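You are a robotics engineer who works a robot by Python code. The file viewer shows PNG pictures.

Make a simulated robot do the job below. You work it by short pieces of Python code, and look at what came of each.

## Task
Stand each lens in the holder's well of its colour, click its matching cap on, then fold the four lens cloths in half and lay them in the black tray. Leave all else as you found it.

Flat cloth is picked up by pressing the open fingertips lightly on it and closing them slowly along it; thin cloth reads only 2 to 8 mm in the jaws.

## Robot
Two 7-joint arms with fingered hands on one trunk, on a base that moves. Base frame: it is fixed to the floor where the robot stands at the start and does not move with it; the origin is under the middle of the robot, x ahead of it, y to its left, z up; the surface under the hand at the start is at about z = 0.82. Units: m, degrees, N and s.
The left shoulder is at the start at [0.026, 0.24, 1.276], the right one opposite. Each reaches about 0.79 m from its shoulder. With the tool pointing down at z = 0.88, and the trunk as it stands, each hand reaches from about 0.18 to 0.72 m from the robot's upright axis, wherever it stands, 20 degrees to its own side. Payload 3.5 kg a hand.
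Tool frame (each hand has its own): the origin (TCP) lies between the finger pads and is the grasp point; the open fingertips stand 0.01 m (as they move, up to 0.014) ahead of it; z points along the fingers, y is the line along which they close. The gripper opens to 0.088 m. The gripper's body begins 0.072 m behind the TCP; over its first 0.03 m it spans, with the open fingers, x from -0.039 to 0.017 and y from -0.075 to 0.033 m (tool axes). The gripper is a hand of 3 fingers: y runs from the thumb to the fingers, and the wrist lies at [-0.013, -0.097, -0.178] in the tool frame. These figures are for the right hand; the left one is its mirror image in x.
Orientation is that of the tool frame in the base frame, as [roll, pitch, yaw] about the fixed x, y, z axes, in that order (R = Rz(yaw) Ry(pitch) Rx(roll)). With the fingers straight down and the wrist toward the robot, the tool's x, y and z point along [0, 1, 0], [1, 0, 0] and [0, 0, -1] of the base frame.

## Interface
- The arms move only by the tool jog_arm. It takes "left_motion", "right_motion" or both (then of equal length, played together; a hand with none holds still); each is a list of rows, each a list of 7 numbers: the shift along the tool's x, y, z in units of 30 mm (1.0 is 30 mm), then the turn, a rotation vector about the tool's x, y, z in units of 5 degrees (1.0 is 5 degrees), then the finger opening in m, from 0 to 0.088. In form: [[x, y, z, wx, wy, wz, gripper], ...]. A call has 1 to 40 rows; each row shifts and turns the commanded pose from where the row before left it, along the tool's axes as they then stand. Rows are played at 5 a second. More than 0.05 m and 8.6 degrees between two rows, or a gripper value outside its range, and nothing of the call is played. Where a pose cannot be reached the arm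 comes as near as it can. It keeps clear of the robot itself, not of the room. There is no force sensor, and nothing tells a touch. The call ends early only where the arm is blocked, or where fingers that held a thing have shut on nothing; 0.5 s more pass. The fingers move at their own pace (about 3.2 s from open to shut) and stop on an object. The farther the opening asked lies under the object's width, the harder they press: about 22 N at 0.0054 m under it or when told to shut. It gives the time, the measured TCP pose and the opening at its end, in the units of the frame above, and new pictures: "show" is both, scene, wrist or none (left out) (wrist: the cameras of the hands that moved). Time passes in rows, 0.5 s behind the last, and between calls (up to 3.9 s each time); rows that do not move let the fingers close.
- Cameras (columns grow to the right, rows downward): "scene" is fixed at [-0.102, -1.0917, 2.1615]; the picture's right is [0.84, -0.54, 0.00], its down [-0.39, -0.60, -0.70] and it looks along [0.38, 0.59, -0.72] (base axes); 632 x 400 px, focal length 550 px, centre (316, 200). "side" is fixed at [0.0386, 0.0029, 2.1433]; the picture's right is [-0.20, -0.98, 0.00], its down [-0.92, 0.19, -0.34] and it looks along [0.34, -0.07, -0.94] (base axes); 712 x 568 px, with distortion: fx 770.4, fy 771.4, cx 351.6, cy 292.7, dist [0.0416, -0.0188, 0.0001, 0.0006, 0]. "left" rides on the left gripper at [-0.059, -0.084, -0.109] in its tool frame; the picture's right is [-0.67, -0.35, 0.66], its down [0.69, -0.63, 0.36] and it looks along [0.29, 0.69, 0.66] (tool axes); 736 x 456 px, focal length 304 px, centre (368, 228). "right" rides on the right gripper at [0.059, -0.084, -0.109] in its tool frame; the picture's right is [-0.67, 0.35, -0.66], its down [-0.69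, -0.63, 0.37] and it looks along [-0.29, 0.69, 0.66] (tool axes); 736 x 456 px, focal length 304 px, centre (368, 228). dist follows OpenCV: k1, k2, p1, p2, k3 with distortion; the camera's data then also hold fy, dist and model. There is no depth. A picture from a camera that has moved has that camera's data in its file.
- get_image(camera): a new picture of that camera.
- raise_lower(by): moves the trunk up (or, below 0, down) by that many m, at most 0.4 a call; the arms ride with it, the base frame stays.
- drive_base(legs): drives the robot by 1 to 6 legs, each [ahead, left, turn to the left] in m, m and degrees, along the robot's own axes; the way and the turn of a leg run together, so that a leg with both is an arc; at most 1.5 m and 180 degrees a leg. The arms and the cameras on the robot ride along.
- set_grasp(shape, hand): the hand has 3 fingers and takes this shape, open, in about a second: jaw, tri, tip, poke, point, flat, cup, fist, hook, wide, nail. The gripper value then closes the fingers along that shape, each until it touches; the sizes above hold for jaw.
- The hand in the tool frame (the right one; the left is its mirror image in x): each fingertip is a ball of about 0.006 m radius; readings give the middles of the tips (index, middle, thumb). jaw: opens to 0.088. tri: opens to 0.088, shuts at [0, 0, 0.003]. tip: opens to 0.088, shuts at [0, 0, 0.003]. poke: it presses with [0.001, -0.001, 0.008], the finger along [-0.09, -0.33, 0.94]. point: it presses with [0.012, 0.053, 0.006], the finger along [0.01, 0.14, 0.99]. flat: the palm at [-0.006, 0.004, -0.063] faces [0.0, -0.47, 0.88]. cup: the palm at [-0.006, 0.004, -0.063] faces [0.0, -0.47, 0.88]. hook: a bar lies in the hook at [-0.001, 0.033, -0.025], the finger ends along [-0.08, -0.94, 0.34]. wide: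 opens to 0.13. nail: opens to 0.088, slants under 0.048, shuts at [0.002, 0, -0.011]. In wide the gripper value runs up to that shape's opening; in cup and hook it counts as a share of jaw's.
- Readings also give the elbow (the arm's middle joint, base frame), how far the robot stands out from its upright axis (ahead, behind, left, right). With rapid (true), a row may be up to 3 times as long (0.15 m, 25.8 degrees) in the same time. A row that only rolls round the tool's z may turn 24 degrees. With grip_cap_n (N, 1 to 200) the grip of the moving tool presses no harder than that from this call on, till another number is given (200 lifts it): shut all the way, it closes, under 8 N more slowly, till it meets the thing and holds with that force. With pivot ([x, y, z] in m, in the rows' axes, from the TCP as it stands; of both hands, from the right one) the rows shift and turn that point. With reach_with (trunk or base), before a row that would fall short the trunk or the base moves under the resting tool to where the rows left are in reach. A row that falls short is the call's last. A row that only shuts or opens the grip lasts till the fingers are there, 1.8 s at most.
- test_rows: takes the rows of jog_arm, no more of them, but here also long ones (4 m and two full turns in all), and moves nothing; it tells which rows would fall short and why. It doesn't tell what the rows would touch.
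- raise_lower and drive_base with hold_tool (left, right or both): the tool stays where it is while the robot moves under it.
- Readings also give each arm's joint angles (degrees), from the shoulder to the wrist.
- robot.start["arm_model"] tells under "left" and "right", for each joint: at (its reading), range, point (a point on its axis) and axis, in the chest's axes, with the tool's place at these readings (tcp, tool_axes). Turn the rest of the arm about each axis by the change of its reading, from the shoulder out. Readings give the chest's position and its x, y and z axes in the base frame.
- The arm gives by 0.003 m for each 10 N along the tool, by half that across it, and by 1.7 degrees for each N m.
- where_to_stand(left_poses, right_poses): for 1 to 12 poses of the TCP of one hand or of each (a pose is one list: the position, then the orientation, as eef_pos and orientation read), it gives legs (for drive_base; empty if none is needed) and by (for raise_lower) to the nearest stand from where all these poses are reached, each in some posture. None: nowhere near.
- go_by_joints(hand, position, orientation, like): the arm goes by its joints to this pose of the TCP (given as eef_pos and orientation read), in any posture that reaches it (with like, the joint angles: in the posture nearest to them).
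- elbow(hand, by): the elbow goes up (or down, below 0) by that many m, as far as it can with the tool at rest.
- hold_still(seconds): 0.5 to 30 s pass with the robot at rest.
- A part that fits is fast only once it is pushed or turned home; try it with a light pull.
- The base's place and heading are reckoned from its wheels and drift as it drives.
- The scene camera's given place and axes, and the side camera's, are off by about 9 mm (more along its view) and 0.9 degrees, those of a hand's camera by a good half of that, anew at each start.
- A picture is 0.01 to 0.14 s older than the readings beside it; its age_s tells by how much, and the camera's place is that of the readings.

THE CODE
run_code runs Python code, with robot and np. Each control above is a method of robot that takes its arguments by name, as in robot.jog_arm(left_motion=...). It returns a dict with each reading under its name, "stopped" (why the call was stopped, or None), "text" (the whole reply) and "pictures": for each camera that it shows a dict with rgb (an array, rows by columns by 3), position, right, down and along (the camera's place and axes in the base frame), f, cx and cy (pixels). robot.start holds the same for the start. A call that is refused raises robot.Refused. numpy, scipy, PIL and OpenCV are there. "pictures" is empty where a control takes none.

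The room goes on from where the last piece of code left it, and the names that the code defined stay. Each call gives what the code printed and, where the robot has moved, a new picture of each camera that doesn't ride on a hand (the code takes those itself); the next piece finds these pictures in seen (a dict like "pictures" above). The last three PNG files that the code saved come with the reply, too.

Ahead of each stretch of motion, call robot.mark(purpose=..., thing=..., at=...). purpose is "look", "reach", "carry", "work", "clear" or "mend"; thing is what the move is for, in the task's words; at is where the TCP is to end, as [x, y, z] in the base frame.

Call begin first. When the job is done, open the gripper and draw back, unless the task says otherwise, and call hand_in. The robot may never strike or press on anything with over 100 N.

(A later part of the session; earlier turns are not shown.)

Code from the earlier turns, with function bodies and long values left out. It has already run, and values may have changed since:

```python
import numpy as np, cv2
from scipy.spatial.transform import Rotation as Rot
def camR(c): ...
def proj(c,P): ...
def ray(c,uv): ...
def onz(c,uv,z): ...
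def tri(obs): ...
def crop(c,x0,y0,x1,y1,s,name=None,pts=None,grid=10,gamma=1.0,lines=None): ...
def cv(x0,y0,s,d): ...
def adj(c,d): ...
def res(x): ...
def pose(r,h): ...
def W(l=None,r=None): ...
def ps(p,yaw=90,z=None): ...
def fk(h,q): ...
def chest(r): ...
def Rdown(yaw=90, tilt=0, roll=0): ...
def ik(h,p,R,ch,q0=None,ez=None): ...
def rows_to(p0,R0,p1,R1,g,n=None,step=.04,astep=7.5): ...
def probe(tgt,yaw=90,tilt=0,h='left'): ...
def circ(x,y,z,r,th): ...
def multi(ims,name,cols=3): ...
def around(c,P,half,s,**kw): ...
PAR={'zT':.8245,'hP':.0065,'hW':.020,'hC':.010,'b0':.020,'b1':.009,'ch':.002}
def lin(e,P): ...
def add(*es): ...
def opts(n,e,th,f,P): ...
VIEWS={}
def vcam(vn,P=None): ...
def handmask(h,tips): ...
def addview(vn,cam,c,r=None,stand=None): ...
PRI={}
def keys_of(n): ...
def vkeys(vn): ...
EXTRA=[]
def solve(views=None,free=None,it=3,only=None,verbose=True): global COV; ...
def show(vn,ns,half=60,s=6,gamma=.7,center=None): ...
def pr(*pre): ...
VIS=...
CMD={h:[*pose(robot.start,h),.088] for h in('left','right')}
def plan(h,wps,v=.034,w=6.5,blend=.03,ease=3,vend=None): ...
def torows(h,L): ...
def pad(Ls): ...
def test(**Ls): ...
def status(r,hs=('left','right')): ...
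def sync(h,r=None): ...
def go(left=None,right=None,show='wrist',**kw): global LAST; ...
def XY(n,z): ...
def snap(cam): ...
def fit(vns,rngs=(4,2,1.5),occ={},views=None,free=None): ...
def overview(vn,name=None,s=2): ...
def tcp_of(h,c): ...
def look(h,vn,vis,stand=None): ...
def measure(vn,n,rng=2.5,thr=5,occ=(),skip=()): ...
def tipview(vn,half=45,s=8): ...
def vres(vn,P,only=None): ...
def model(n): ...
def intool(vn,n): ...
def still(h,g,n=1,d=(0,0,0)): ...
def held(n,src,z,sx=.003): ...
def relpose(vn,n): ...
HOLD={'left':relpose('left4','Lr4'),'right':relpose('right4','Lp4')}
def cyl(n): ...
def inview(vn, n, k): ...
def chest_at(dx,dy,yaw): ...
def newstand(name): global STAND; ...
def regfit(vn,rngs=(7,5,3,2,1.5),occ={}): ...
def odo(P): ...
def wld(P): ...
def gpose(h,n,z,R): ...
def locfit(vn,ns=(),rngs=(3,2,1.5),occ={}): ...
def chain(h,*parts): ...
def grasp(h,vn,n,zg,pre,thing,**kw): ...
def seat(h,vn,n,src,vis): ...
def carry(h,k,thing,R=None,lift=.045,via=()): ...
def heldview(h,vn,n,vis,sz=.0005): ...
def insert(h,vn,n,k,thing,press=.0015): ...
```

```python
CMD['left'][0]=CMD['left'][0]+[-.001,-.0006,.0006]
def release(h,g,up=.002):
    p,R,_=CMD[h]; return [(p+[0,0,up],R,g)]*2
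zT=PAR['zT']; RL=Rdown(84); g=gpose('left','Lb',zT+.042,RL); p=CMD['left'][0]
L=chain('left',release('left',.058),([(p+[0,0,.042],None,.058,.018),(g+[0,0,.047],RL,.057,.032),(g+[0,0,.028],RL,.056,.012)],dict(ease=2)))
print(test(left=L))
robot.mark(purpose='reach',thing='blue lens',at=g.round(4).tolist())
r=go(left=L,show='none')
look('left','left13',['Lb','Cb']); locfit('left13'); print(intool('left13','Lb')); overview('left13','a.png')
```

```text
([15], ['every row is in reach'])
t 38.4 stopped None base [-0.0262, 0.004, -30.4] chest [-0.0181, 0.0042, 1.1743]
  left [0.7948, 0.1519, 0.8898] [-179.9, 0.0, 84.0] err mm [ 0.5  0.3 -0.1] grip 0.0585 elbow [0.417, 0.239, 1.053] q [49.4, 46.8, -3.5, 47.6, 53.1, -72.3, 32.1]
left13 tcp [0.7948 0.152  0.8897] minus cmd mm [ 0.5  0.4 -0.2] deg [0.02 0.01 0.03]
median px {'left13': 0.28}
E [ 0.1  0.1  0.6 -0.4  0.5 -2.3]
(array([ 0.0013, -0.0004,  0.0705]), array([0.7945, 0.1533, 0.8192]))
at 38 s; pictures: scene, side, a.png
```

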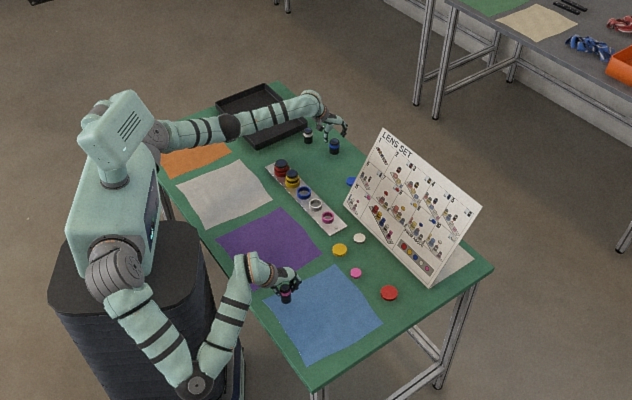

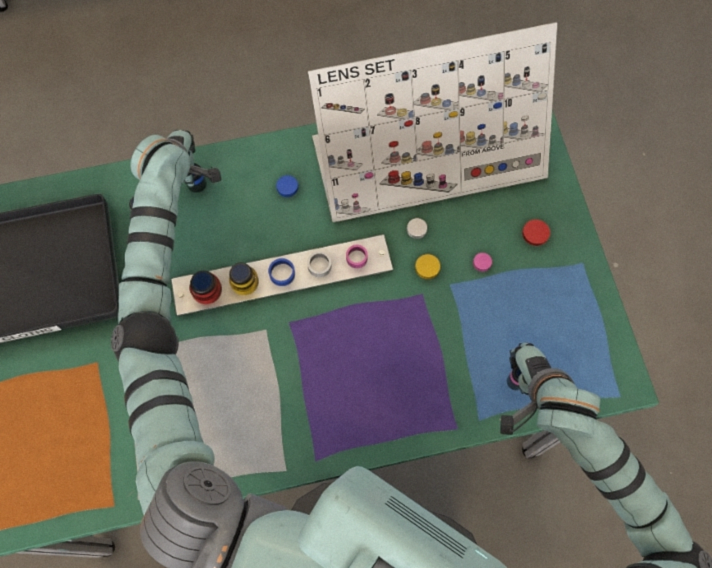

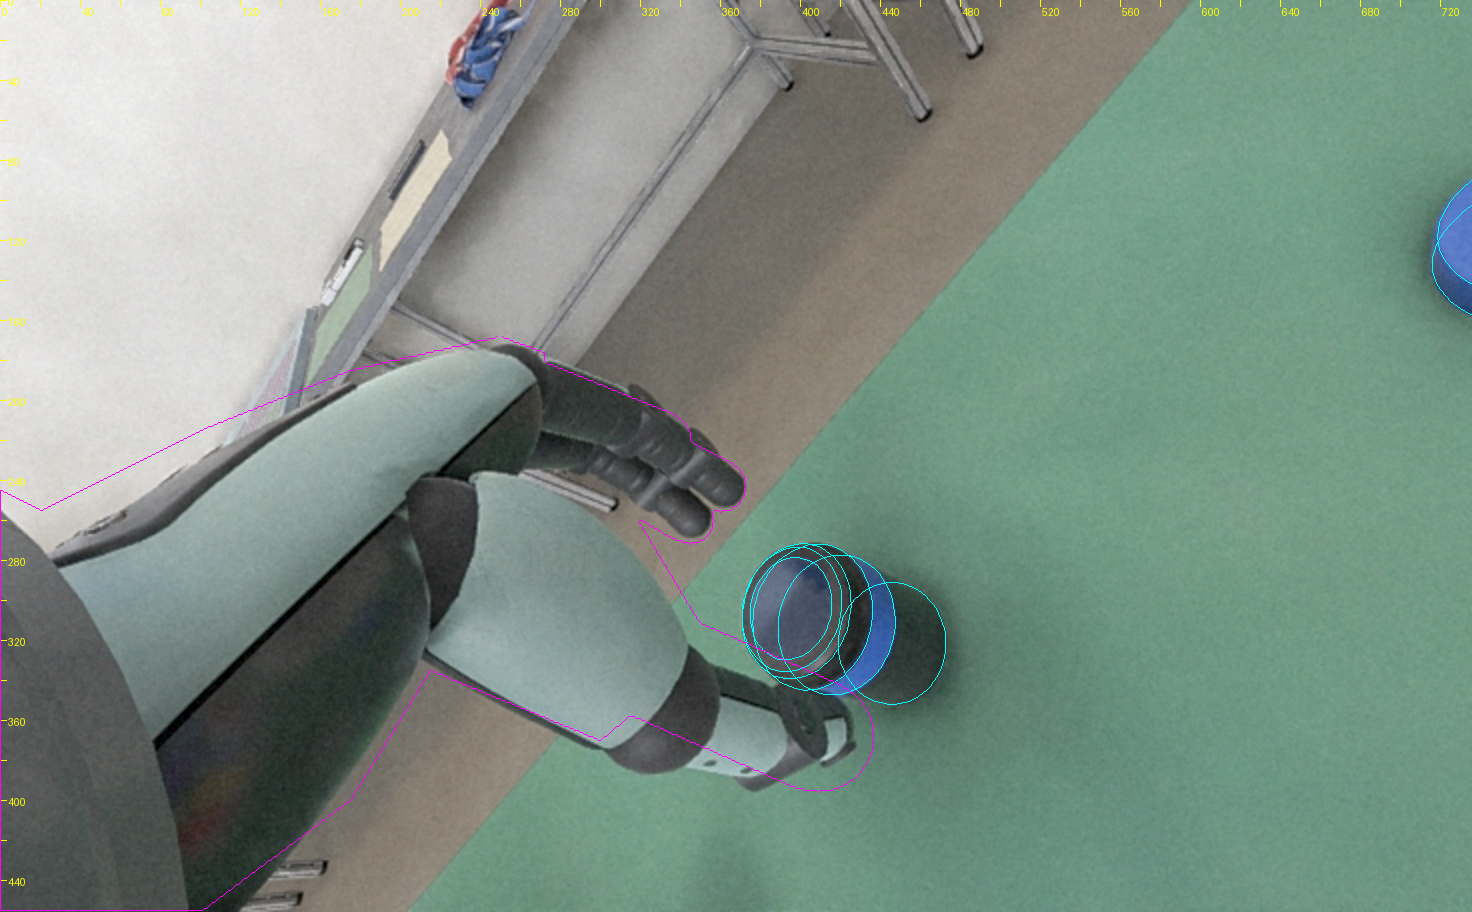

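```python
# the five lenses are one family: equal steps in height and radius
for a,b,c_ in ('ryb','ybw','bwp'):
    EXTRA.append(({'hL'+a:1,'hL'+b:-2,'hL'+c_:1},.0002)); EXTRA.append(({'rL'+a:1,'rL'+b:-2,'rL'+c_:1},.0001))
solve(it=2,verbose=False); pr('zT','hL','rL'); print(intool('left13','Lb'))
r=grasp('left','left13','Lb',.042,.049,'blue lens')
seat('left','left14','Lb14','Lb',[])
assert .02<r['left_grip_width']<.04 and np.abs(HOLD['left'][1][:2]).max()<.06
r=carry('left','b','blue lens',Rdown(80))
heldview('left','left15','Lb15',['Wb','Ww','Wp','Cb'])
locfit('left15',['Lb15'],occ={'Wb':[cyl('Lb15')]})
print(relpose('left15','Lb15'),'offset mm',(XY('Wb',0)-XY('Lb15',0))*1000,np.degrees([PAR['aLb15'],PAR['bLb15']]))
show('left15',['Wb','Lb15'],85,6).save('a.png')
```

```text
{'zT': ((819.3), (0.4)), 'rLr': ((22.6), (0.0)), 'hLr': ((45.4), (0.1)), 'rLy': ((20.5), (0.0)), 'hLy': ((49.2), (0.1)), 'rLb': ((18.6), (0.0)), 'hLb': ((53.2), (0.1)), 'rLw': ((16.6), (0.1)), 'hLw': ((57.3), (0.1)), 'rLp': ((14.6), (0.0)), 'hLp': ((61.4), (0.2))}
(array([ 0.0014, -0.0001,  0.0709]), array([0.7948, 0.1534, 0.8188]))
t 41.2 stopped None base [-0.0262, 0.004, -30.4] chest [-0.0182, 0.0041, 1.1743]
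  left [0.7941, 0.1515, 0.8608] [180.0, -0.1, 84.1] err mm [-0.1  0.3 -0.2] grip 0.0292 elbow [0.415, 0.234, 1.046] q [48.8, 45.3, -4.4, 43.9, 51.2, -66.8, 29.7]
left14 tcp [0.7943 0.1515 0.8607] minus cmd mm [ 0.1  0.2 -0.3] deg [ 0.03 -0.02  0.05]
median px {'left14': 0.24}
E [ 0.  -0.  -0.5 -0.  -0.  -0. ]
held (array([0.0016, 0.0003, 0.0406]), array([ 0.008 ,  0.0218, -0.9997])) tilt [-0.3  1.3]
([15], ['every row is in reach'])
t 44.5 stopped None base [-0.0262, 0.004, -30.4] chest [-0.0188, 0.0039, 1.1743]
  left [0.5728, 0.0248, 0.8918] [-179.9, -0.1, 80.2] err mm [-0.5 -0.2 -0.1] grip 0.0281 elbow [0.33, 0.269, 0.95] q [25.0, 36.6, -7.8, 112.3, 54.8, -114.1, 79.7]
left15 tcp [0.5729 0.0247 0.8917] minus cmd mm [-0.5 -0.2 -0.2] deg [0.1  0.07 0.19]
median px {'left15': 0.2}
E [-0.5 -0.4 -0.2  0.8 -0.4  1.1]
(array([0.0007, 0.0003, 0.0404]), array([ 0.0066,  0.0053, -1.    ])) offset mm [1.097  1.4616 0.    ] [-0.1759  0.4089]
at 44 s; pictures: scene, side, a.png
```

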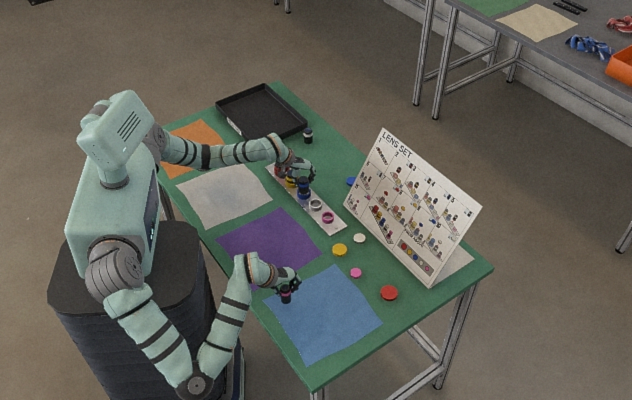

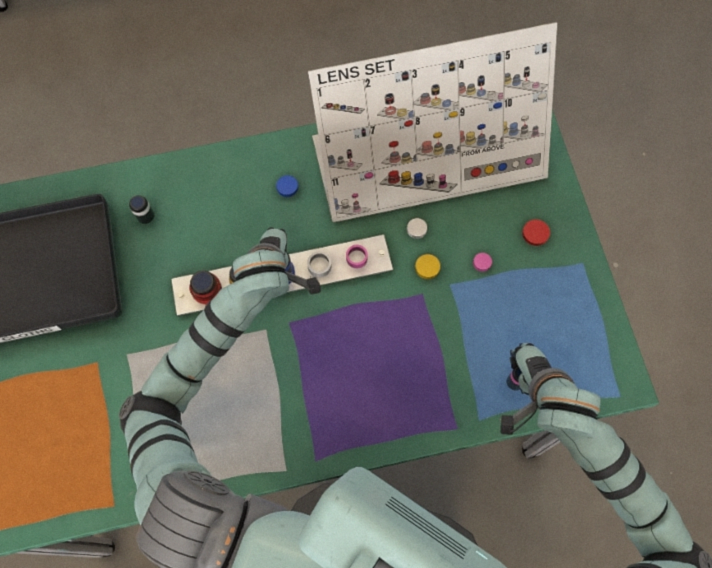

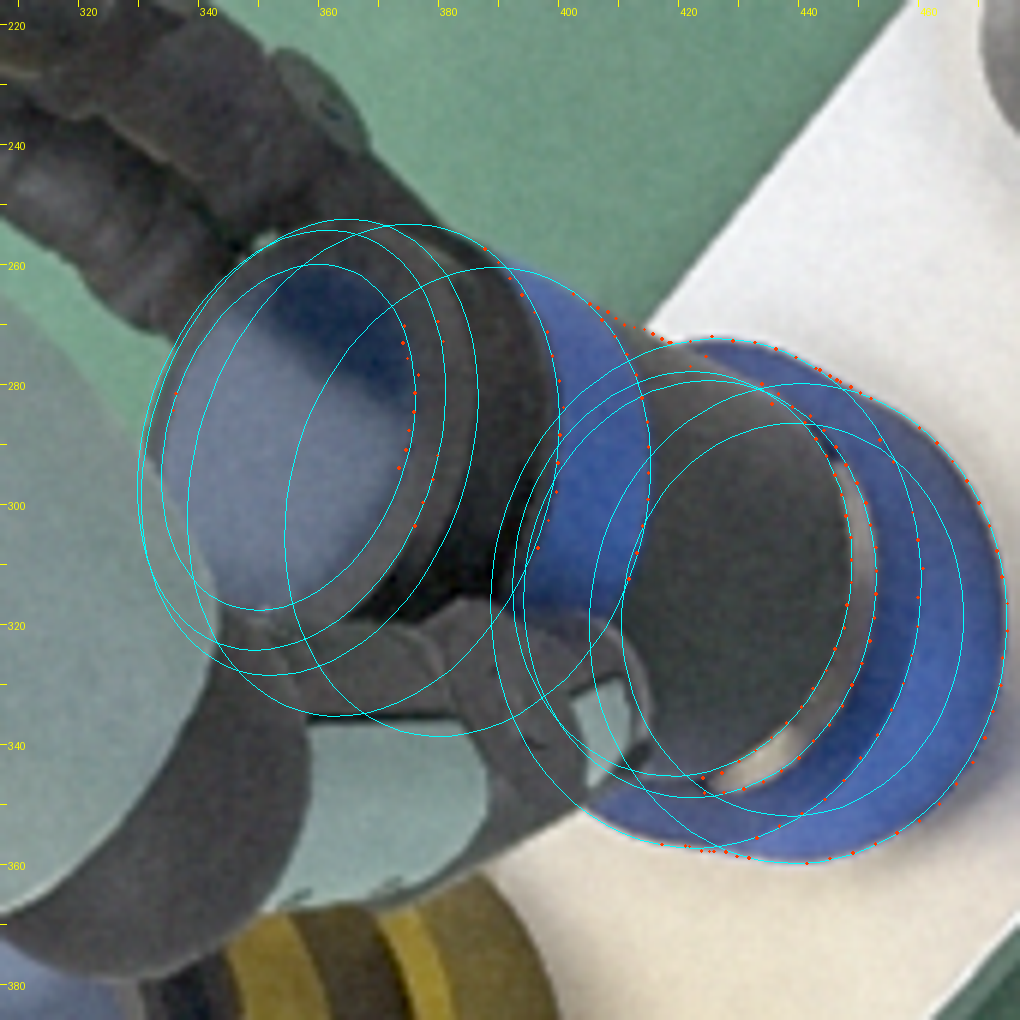

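```python
PRI['zLb15']=(PAR['zLb15']-.0007,.0001); locfit('left15',['Lb15'],rngs=(1.5,),occ={'Wb':[cyl('Lb15')]})
print(relpose('left15','Lb15'),'offset mm',(XY('Wb',0)-XY('Lb15',0))*1000)
HOLD['left']=relpose('left15','Lb15')
r=insert('left','left15','Lb15','b','blue lens')
heldview('left','left16','Lb16',['Wb','Ww','Wp','Cb'],sz=.001); inview('left16','Lb16','b')
show('left16',['Wb','Lb16'],85,5).save('a.png')
```

```text
median px {'left15': 0.2}
E [-0.5 -0.4 -0.2  0.7 -0.4  1.1]
(array([0.0007, 0.0007, 0.041 ]), array([ 0.0122,  0.0043, -0.9999])) offset mm [0.7    1.5129 0.    ]
t 46.0 stopped None base [-0.0262, 0.004, -30.4] chest [-0.0192, 0.0039, 1.1744]
  left [0.5738, 0.0255, 0.8686] [179.5, -0.4, 80.2] err mm [-0.  -0.7  1.5] grip 0.0281 elbow [0.322, 0.274, 0.945] q [23.1, 36.5, -9.7, 110.4, 49.8, -107.8, 77.5]
left16 tcp [0.5737 0.0255 0.8684] minus cmd mm [-0.1 -0.8  1.3] deg [-0.06 -0.32  0.17]
above floor mm 1.0 off [ 0.9 -0.5  0. ] tilt deg [-0.5 -0.5] in tool [0.0004 0.0005 0.0404]
at 46 s; pictures: scene, side, a.png
```

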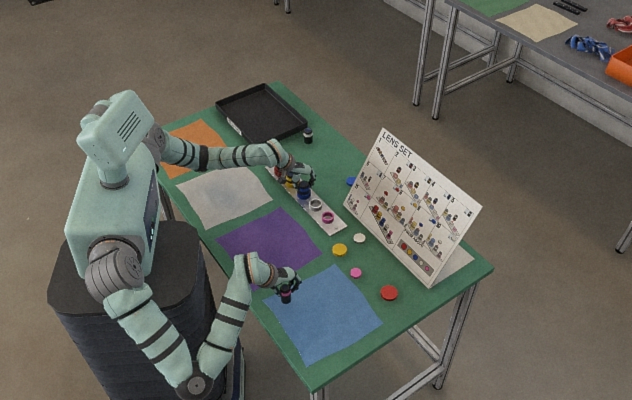

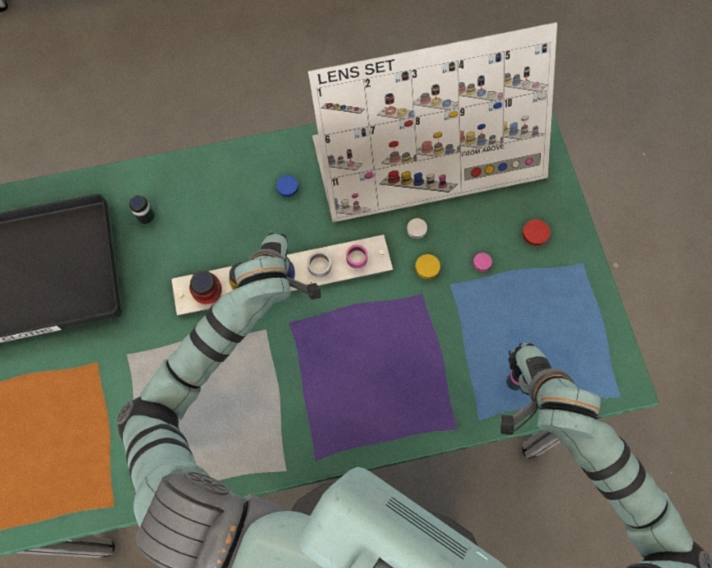

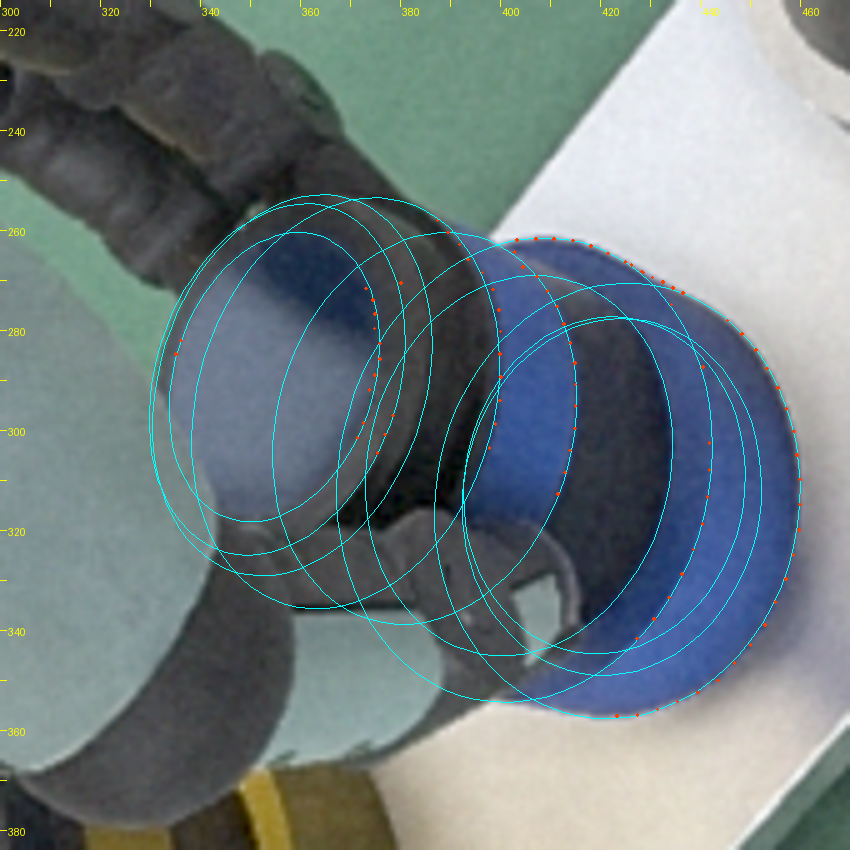

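```python
zT=PAR['zT']; RL=Rdown(88); g=gpose('left','Lw',zT+.046,RL); p=CMD['left'][0]
L=chain('left',release('left',.054,.0015),([(p+[0,0,.046],None,.054,.018),(g+[0,0,.047],RL,.054,.032),(g+[0,0,.028],RL,.054,.012)],dict(ease=2)))
print(test(left=L))
robot.mark(purpose='reach',thing='white lens',at=g.round(4).tolist())
r=go(left=L,show='none')
look('left','left17',['Lw']); locfit('left17',['Lw']); print(intool('left17','Lw')); overview('left17','a.png')
```

```text
([17], ['every row is in reach'])
t 50.5 stopped None base [-0.0262, 0.004, -30.4] chest [-0.0184, 0.0046, 1.1743]
  left [0.748, 0.2564, 0.8929] [-180.0, -0.2, 88.2] err mm [-0.3 -0.4 -0.4] grip 0.0551 elbow [0.37, 0.322, 1.026] q [29.9, 53.4, 9.3, 66.3, 59.4, -79.7, 35.7]
left17 tcp [0.7481 0.2565 0.8929] minus cmd mm [-0.2 -0.3 -0.5] deg [ 0.11 -0.05  0.17]
median px {'left17': 0.19}
E [-0.  -0.  -0.4  0.5 -0.3 -0. ]
(array([0.0016, 0.0002, 0.0731]), array([0.7484, 0.2583, 0.8198]))
at 50 s; pictures: scene, side, a.png
```

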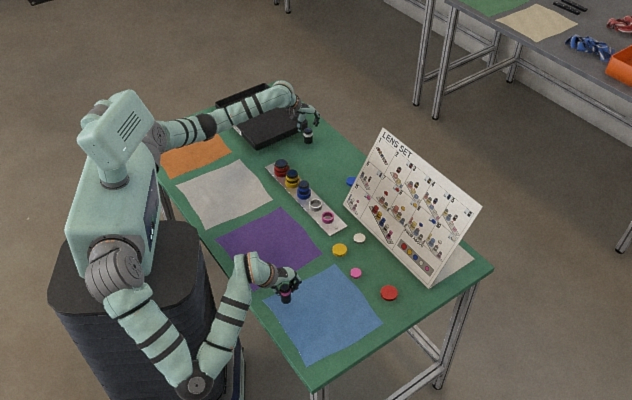

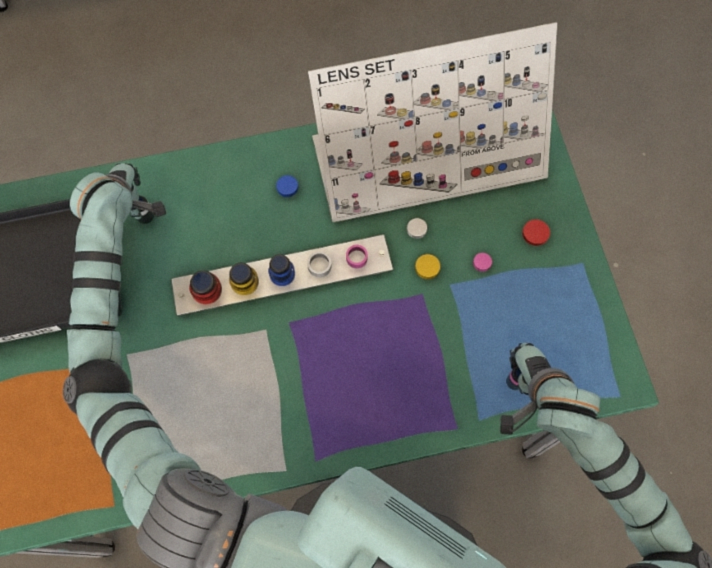

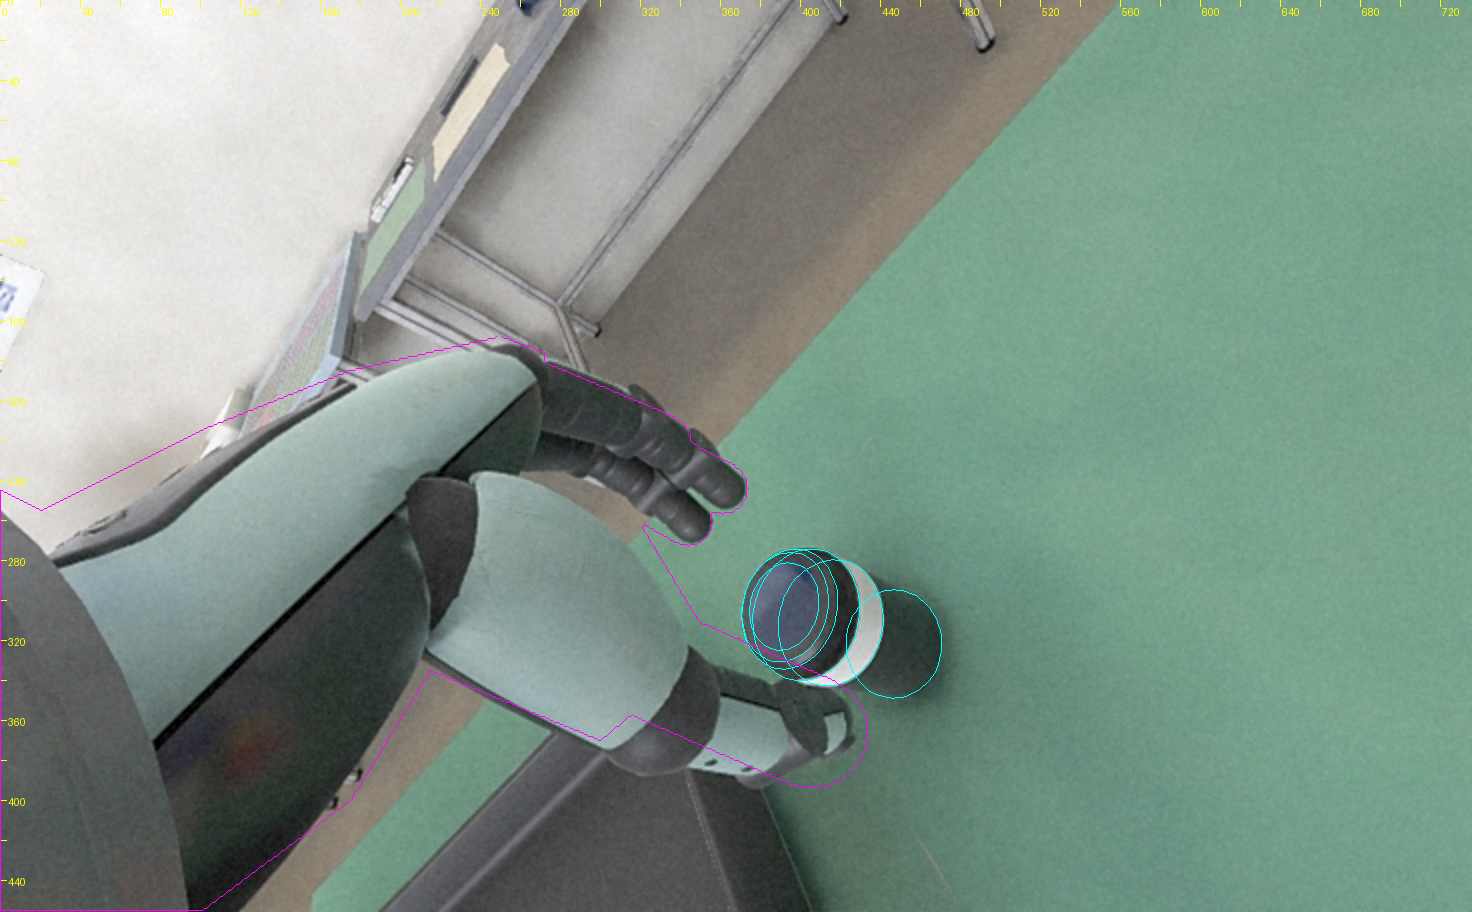

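```python
r=grasp('left','left17','Lw',.046,.045,'white lens')
seat('left','left18','Lw18','Lw',[])
assert .018<r['left_grip_width']<.036 and np.abs(HOLD['left'][1][:2]).max()<.06
r=carry('left','w','white lens',Rdown(76),via=[(odo([.645,-.005,.914]),Rdown(78),0,.034)])
heldview('left','left19','Lw19',['Ww','Wp','Cw','Cy'],sz=.0003)
locfit('left19',['Lw19'],occ={'Ww':[cyl('Lw19')]})
print(relpose('left19','Lw19'),'offset mm',(XY('Ww',0)-XY('Lw19',0))*1000,np.degrees([PAR['aLw19'],PAR['bLw19']]))
show('left19',['Ww','Lw19'],85,6).save('a.png'); overview('left19','b.png')
```

```text
t 53.4 stopped None base [-0.0262, 0.004, -30.4] chest [-0.0184, 0.0046, 1.1743]
  left [0.7486, 0.2563, 0.8657] [-180.0, -0.1, 88.2] err mm [ 0.1 -0.3 -0.5] grip 0.0274 elbow [0.367, 0.317, 1.018] q [29.4, 51.8, 8.2, 63.5, 57.1, -74.9, 33.3]
left18 tcp [0.7488 0.2563 0.8657] minus cmd mm [ 0.3 -0.4 -0.6] deg [ 0.09 -0.04  0.16]
median px {'left18': 0.16}
E [ 0.   0.  -0.3 -0.  -0.  -0. ]
held (array([ 0.0023, -0.    ,  0.0458]), array([ 0.0004,  0.016 , -0.9999])) tilt [0.1 0.9]
([17], ['every row is in reach'])
t 57.9 stopped None base [-0.0262, 0.004, -30.4] chest [-0.0187, 0.0036, 1.1743]
  left [0.5748, -0.0463, 0.8963] [-179.9, 0.0, 76.2] err mm [ 0.9 -0.5 -0.8] grip 0.0248 elbow [0.344, 0.208, 0.948] q [33.5, 28.7, -12.3, 105.2, 50.5, -115.0, 77.9]
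left19 tcp [ 0.5746 -0.0464  0.8961] minus cmd mm [ 0.6 -0.6 -0.9] deg [0.   0.04 0.22]
median px {'left19': 0.19}
E [ 0.1 -0.3  0.5 -0.4  0.3  0.7]
(array([0.0027, 0.0006, 0.0462]), array([-0.0036,  0.0045, -1.    ])) offset mm [-1.3925  0.5457  0.    ] [0.2413 0.2604]
at 58 s; pictures: scene, side, a.png, b.png
```

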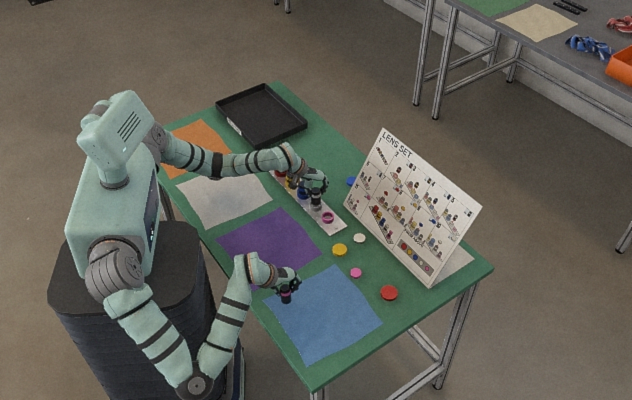

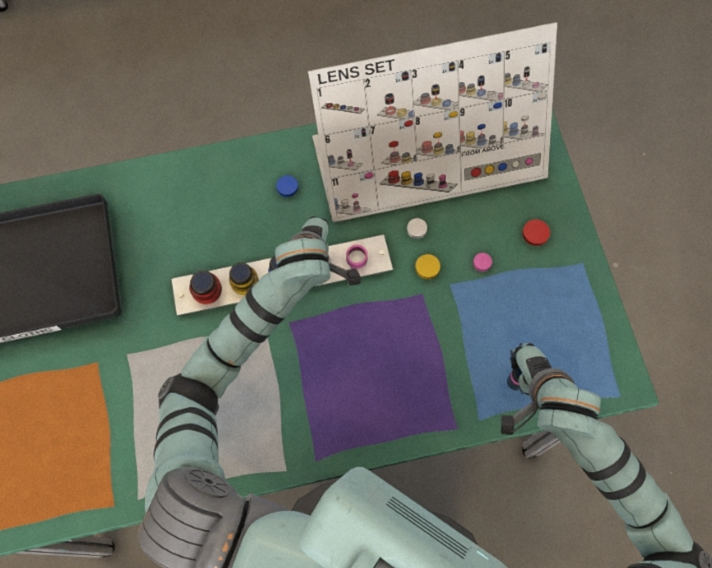

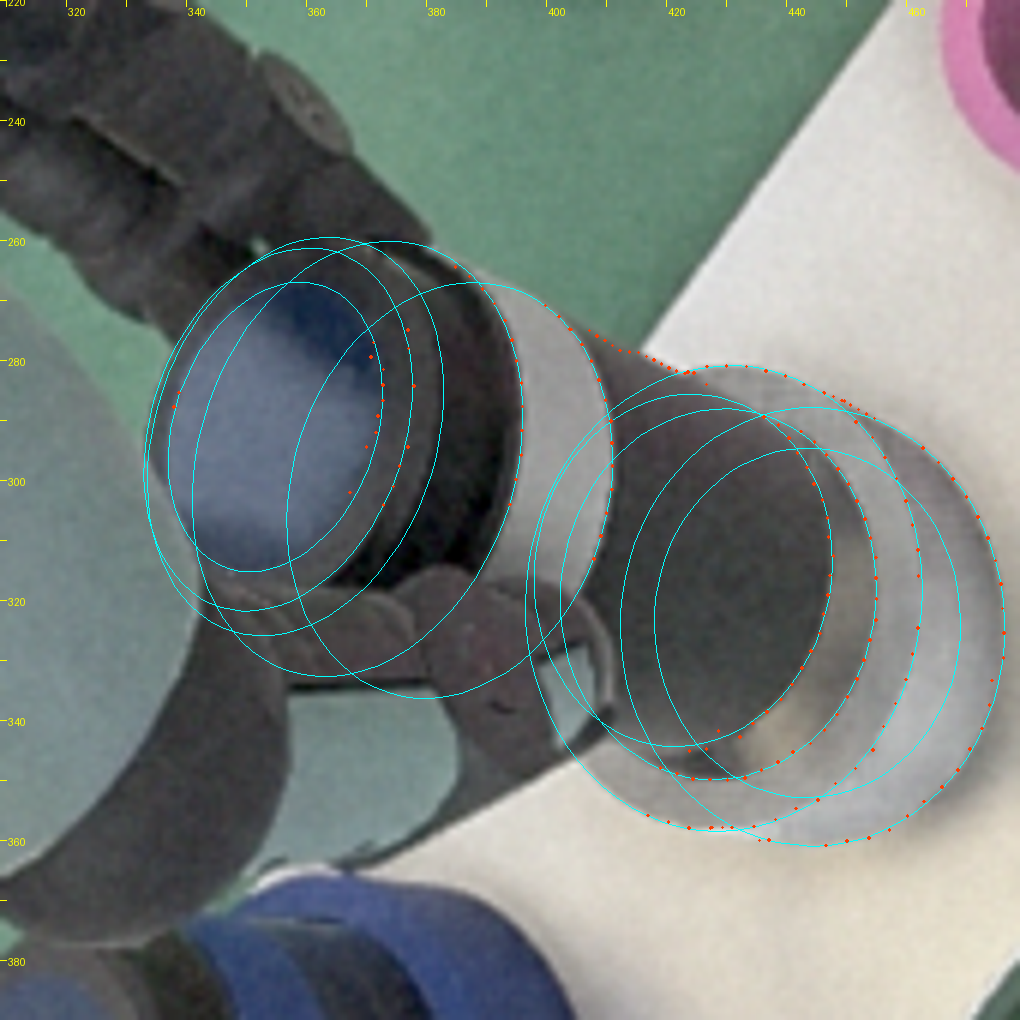

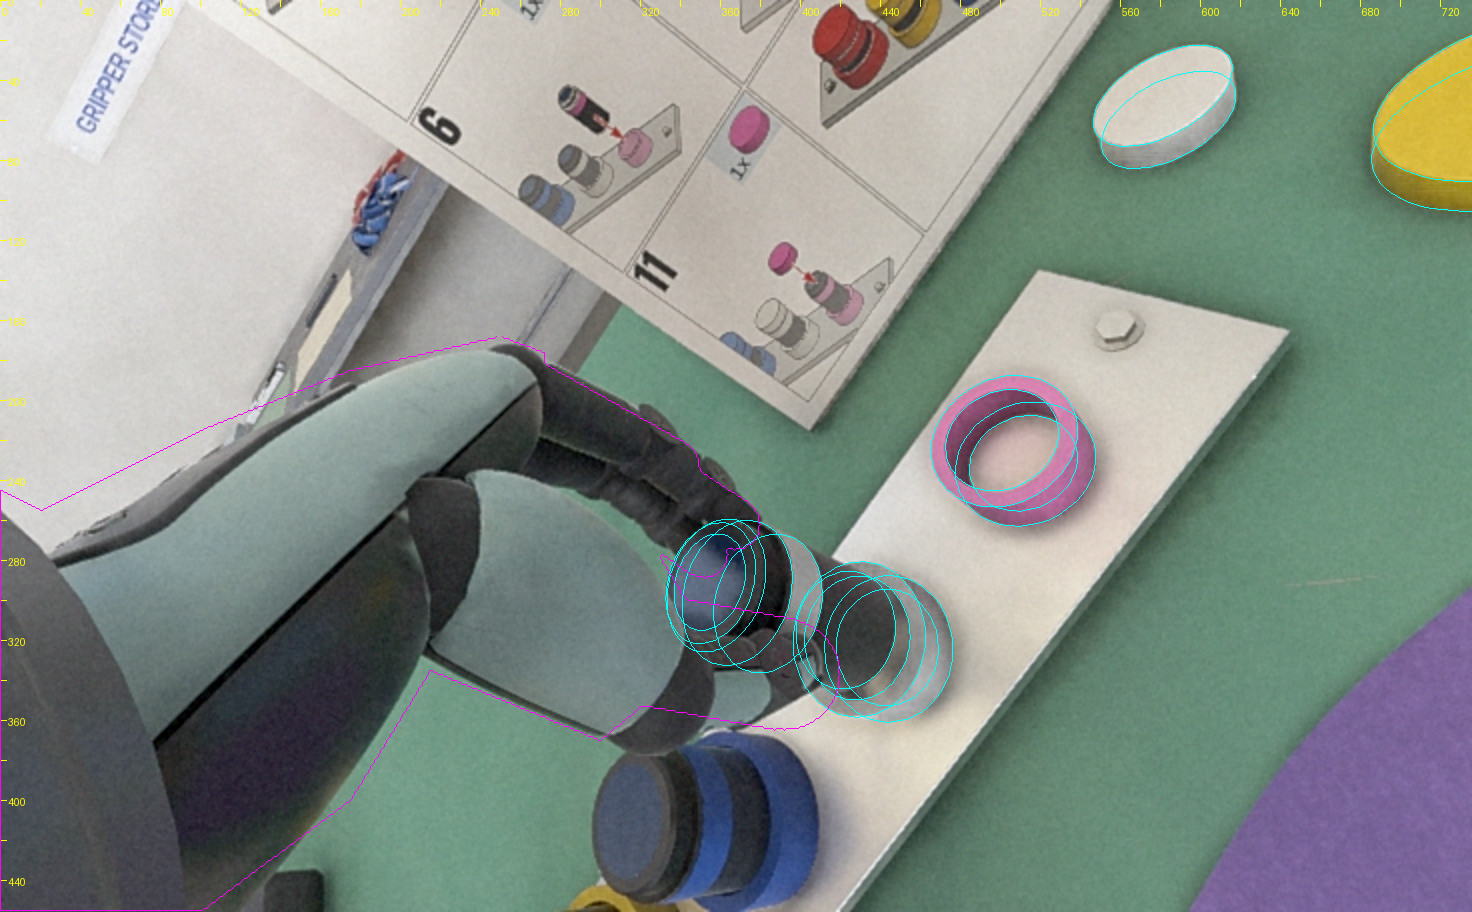

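```python
HOLD['left']=relpose('left19','Lw19')
r=insert('left','left19','Lw19','w','white lens')
heldview('left','left20','Lw20',['Ww','Wp','Cw'],sz=.001); inview('left20','Lw20','w')
show('left20',['Ww','Lw20'],85,5).save('a.png')
pr('cardLL','pxcard','pycard','pzcard','xCb','yCb','rC','hC')
```

```text
t 59.8 stopped None base [-0.0262, 0.004, -30.4] chest [-0.0192, 0.0037, 1.1744]
  left [0.5733, -0.0454, 0.8734] [179.6, 0.2, 76.2] err mm [ 0.9 -0.3  1.1] grip 0.0248 elbow [0.337, 0.216, 0.943] q [31.3, 29.1, -14.2, 104.1, 46.5, -109.0, 76.4]
left20 tcp [ 0.5732 -0.0455  0.8732] minus cmd mm [ 0.8 -0.4  0.9] deg [-0.17 -0.21  0.21]
above floor mm 0.7 off [-0.5  0.4  0. ] tilt deg [-0.   0.2] in tool [ 0.0026 -0.0002  0.0455]
{'hC': ((10.5), 0), 'rCr': ((24.4), 0), 'rCy': ((22.4), 0), 'rCb': ((20.3), 0), 'xCb': ((749.6), 0), 'yCb': ((-7.9), 0), 'rCw': ((18.5), 0), 'rCp': ((16.4), 0), 'pxcardLL': ((659.9), 0), 'pycardLL': ((-78.6), 0), 'pzcardLL': ((821.7), 0), 'pxcardTL': ((808.4), 0), 'pycardTL': ((-76.4), 0), 'pzcardTL': ((1085.5), 0), 'pxcardTR': ((816.2), 0), 'pycardTR': ((-496.6), 0), 'pzcardTR': ((1083.6), 0), 'pxcardLR': ((664.7), 0), 'pycardLR': ((-499.3), 0), 'pzcardLR': ((824.1), 0)}
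at 60 s; pictures: scene, side, a.png
```

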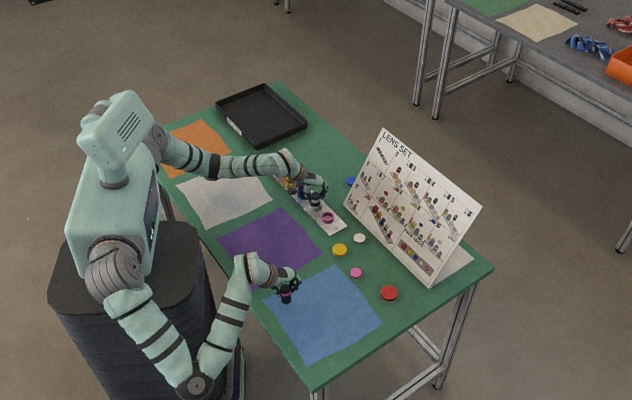

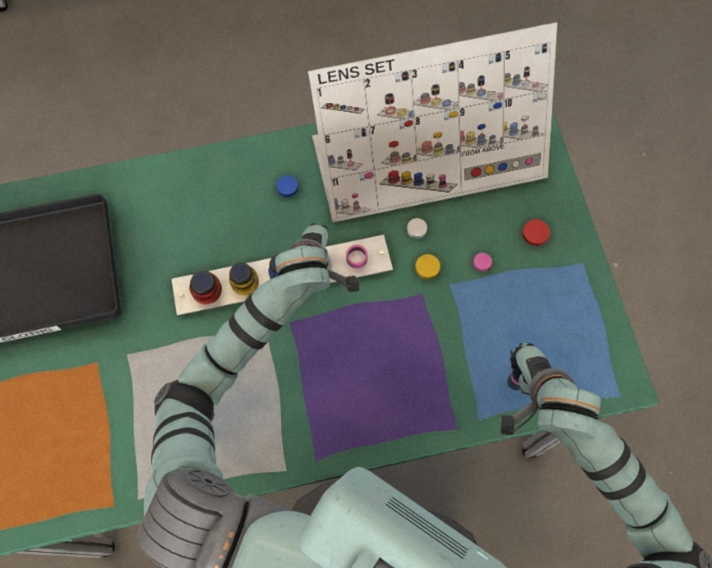

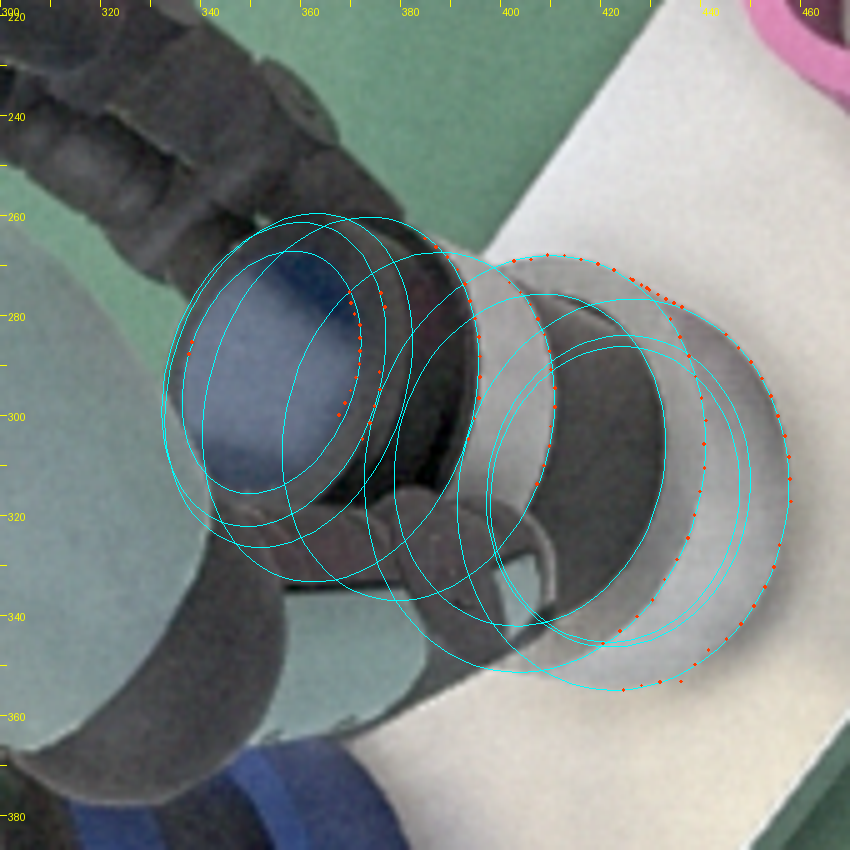

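```python
zT=PAR['zT']; RL=Rdown(68); g=gpose('left','Cb',zT+.010,RL); p=CMD['left'][0]
L=chain('left',release('left',.05,.0015),([(p+[0,0,.044],None,.052,.018),([.66,-.012,.915],Rdown(70),.058,.03),(g+[0,0,.04],RL,.06,.03),(g+[0,0,.02],RL,.06,.012)],dict(ease=2)))
print(test(left=L))
robot.mark(purpose='reach',thing='blue cap',at=g.round(4).tolist())
r=go(left=L,show='none'); print(r['left_fingertips'])
look('left','left21',['Cb']); locfit('left21'); print(intool('left21','Cb')); overview('left21','a.png')
```

```text
([15], ['every row is in reach'])
t 63.2 stopped None base [-0.0262, 0.004, -30.4] chest [-0.0182, 0.0035, 1.1743]
  left [0.7497, -0.0169, 0.8489] [-179.9, -0.1, 67.9] err mm [ 0.8 -0.  -0.4] grip 0.0596 elbow [0.41, 0.17, 1.027] q [52.9, 33.7, -12.0, 50.2, 49.1, -69.0, 30.6]
[[-0.0054, 0.0353, 0.0026], [0.0097, 0.035, 0.0027], [-0.0003, -0.0361, 0.0033]]
left21 tcp [ 0.7497 -0.0169  0.8488] minus cmd mm [ 0.8 -0.1 -0.5] deg [ 0.09  0.08 -0.09]
median px {'left21': 0.2}
E [ 0.4  0.6  0.2  0.2 -0.1 -0. ]
(array([ 0.0008, -0.0009,  0.0296]), array([ 0.7492, -0.0158,  0.8192]))
at 63 s; pictures: scene, side, a.png
```

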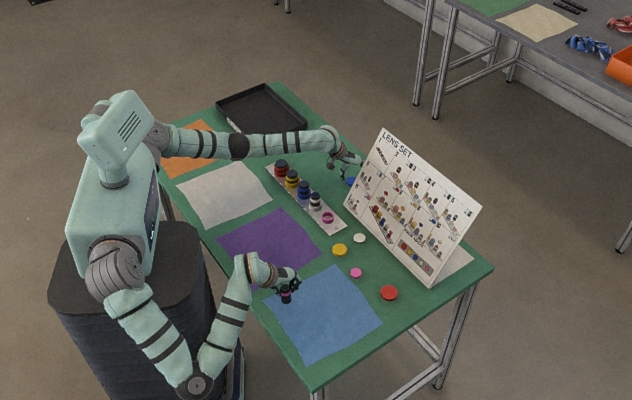

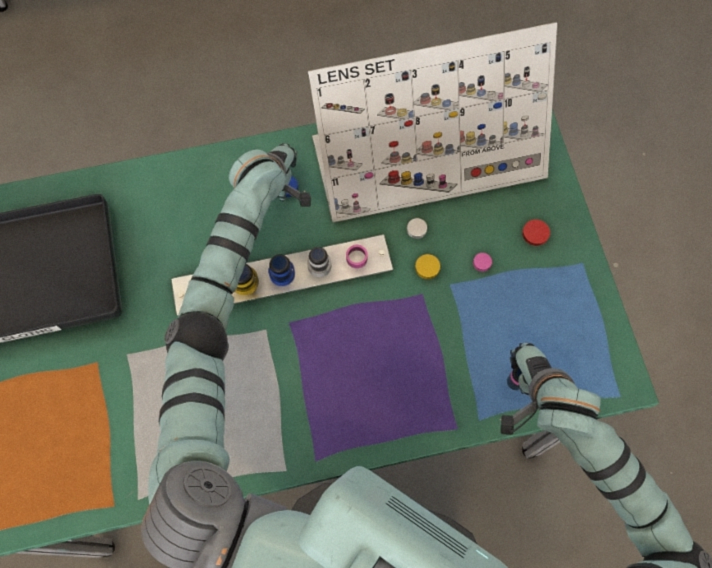

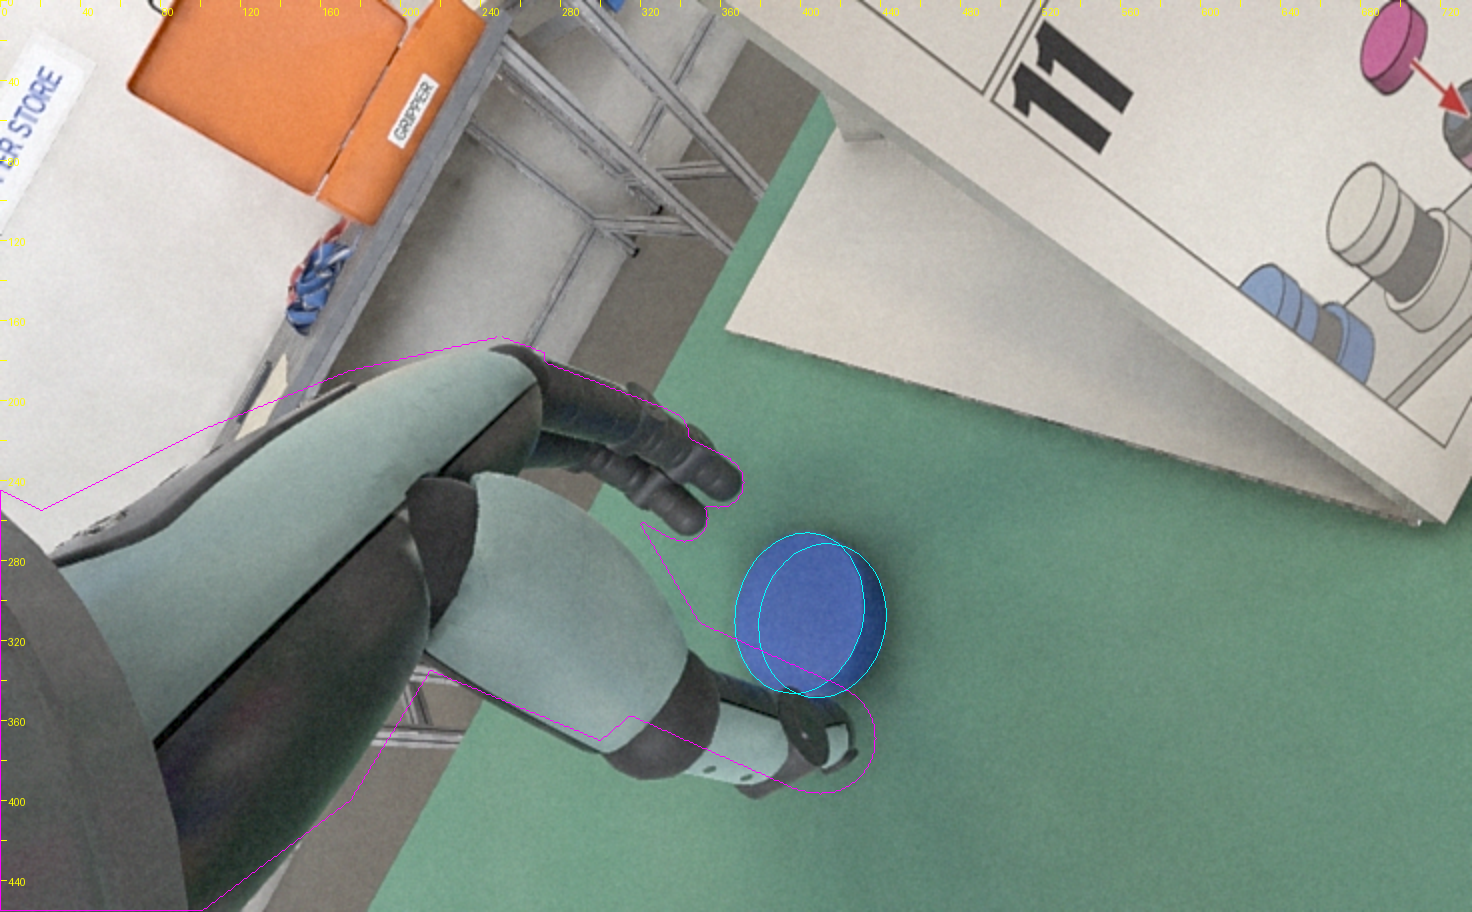

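```python
r=grasp('left','left21','Cb',.0095,.053,'blue cap'); print(r['left_fingertips'])
seat('left','left22','Cb22','Cb',[])
show('left22',['Cb22'],70,7).save('a.png')
```

```text
t 66.0 stopped None base [-0.0262, 0.004, -30.4] chest [-0.0188, 0.0035, 1.1743]
  left [0.7493, -0.0175, 0.8299] [180.0, -0.1, 67.9] err mm [ 1.6 -0.1  0.7] grip 0.0303 elbow [0.408, 0.165, 1.024] q [52.8, 32.6, -12.7, 46.8, 47.8, -64.7, 28.6]
[[-0.0052, 0.0216, 0.0034], [0.0098, 0.0223, 0.0033], [-0.0006, -0.0222, 0.002]]
left22 tcp [ 0.7491 -0.0175  0.8297] minus cmd mm [ 1.4 -0.   0.5] deg [ 0.03 -0.02 -0.09]
median px {'left22': 0.11}
E [ 0.  0. -0. -0. -0. -0.]
held (array([ 0.0022, -0.0018,  0.0104]), array([-0.0079,  0.013 , -0.9999])) tilt [0.7 0.5]
at 66 s; pictures: scene, side, a.png
```

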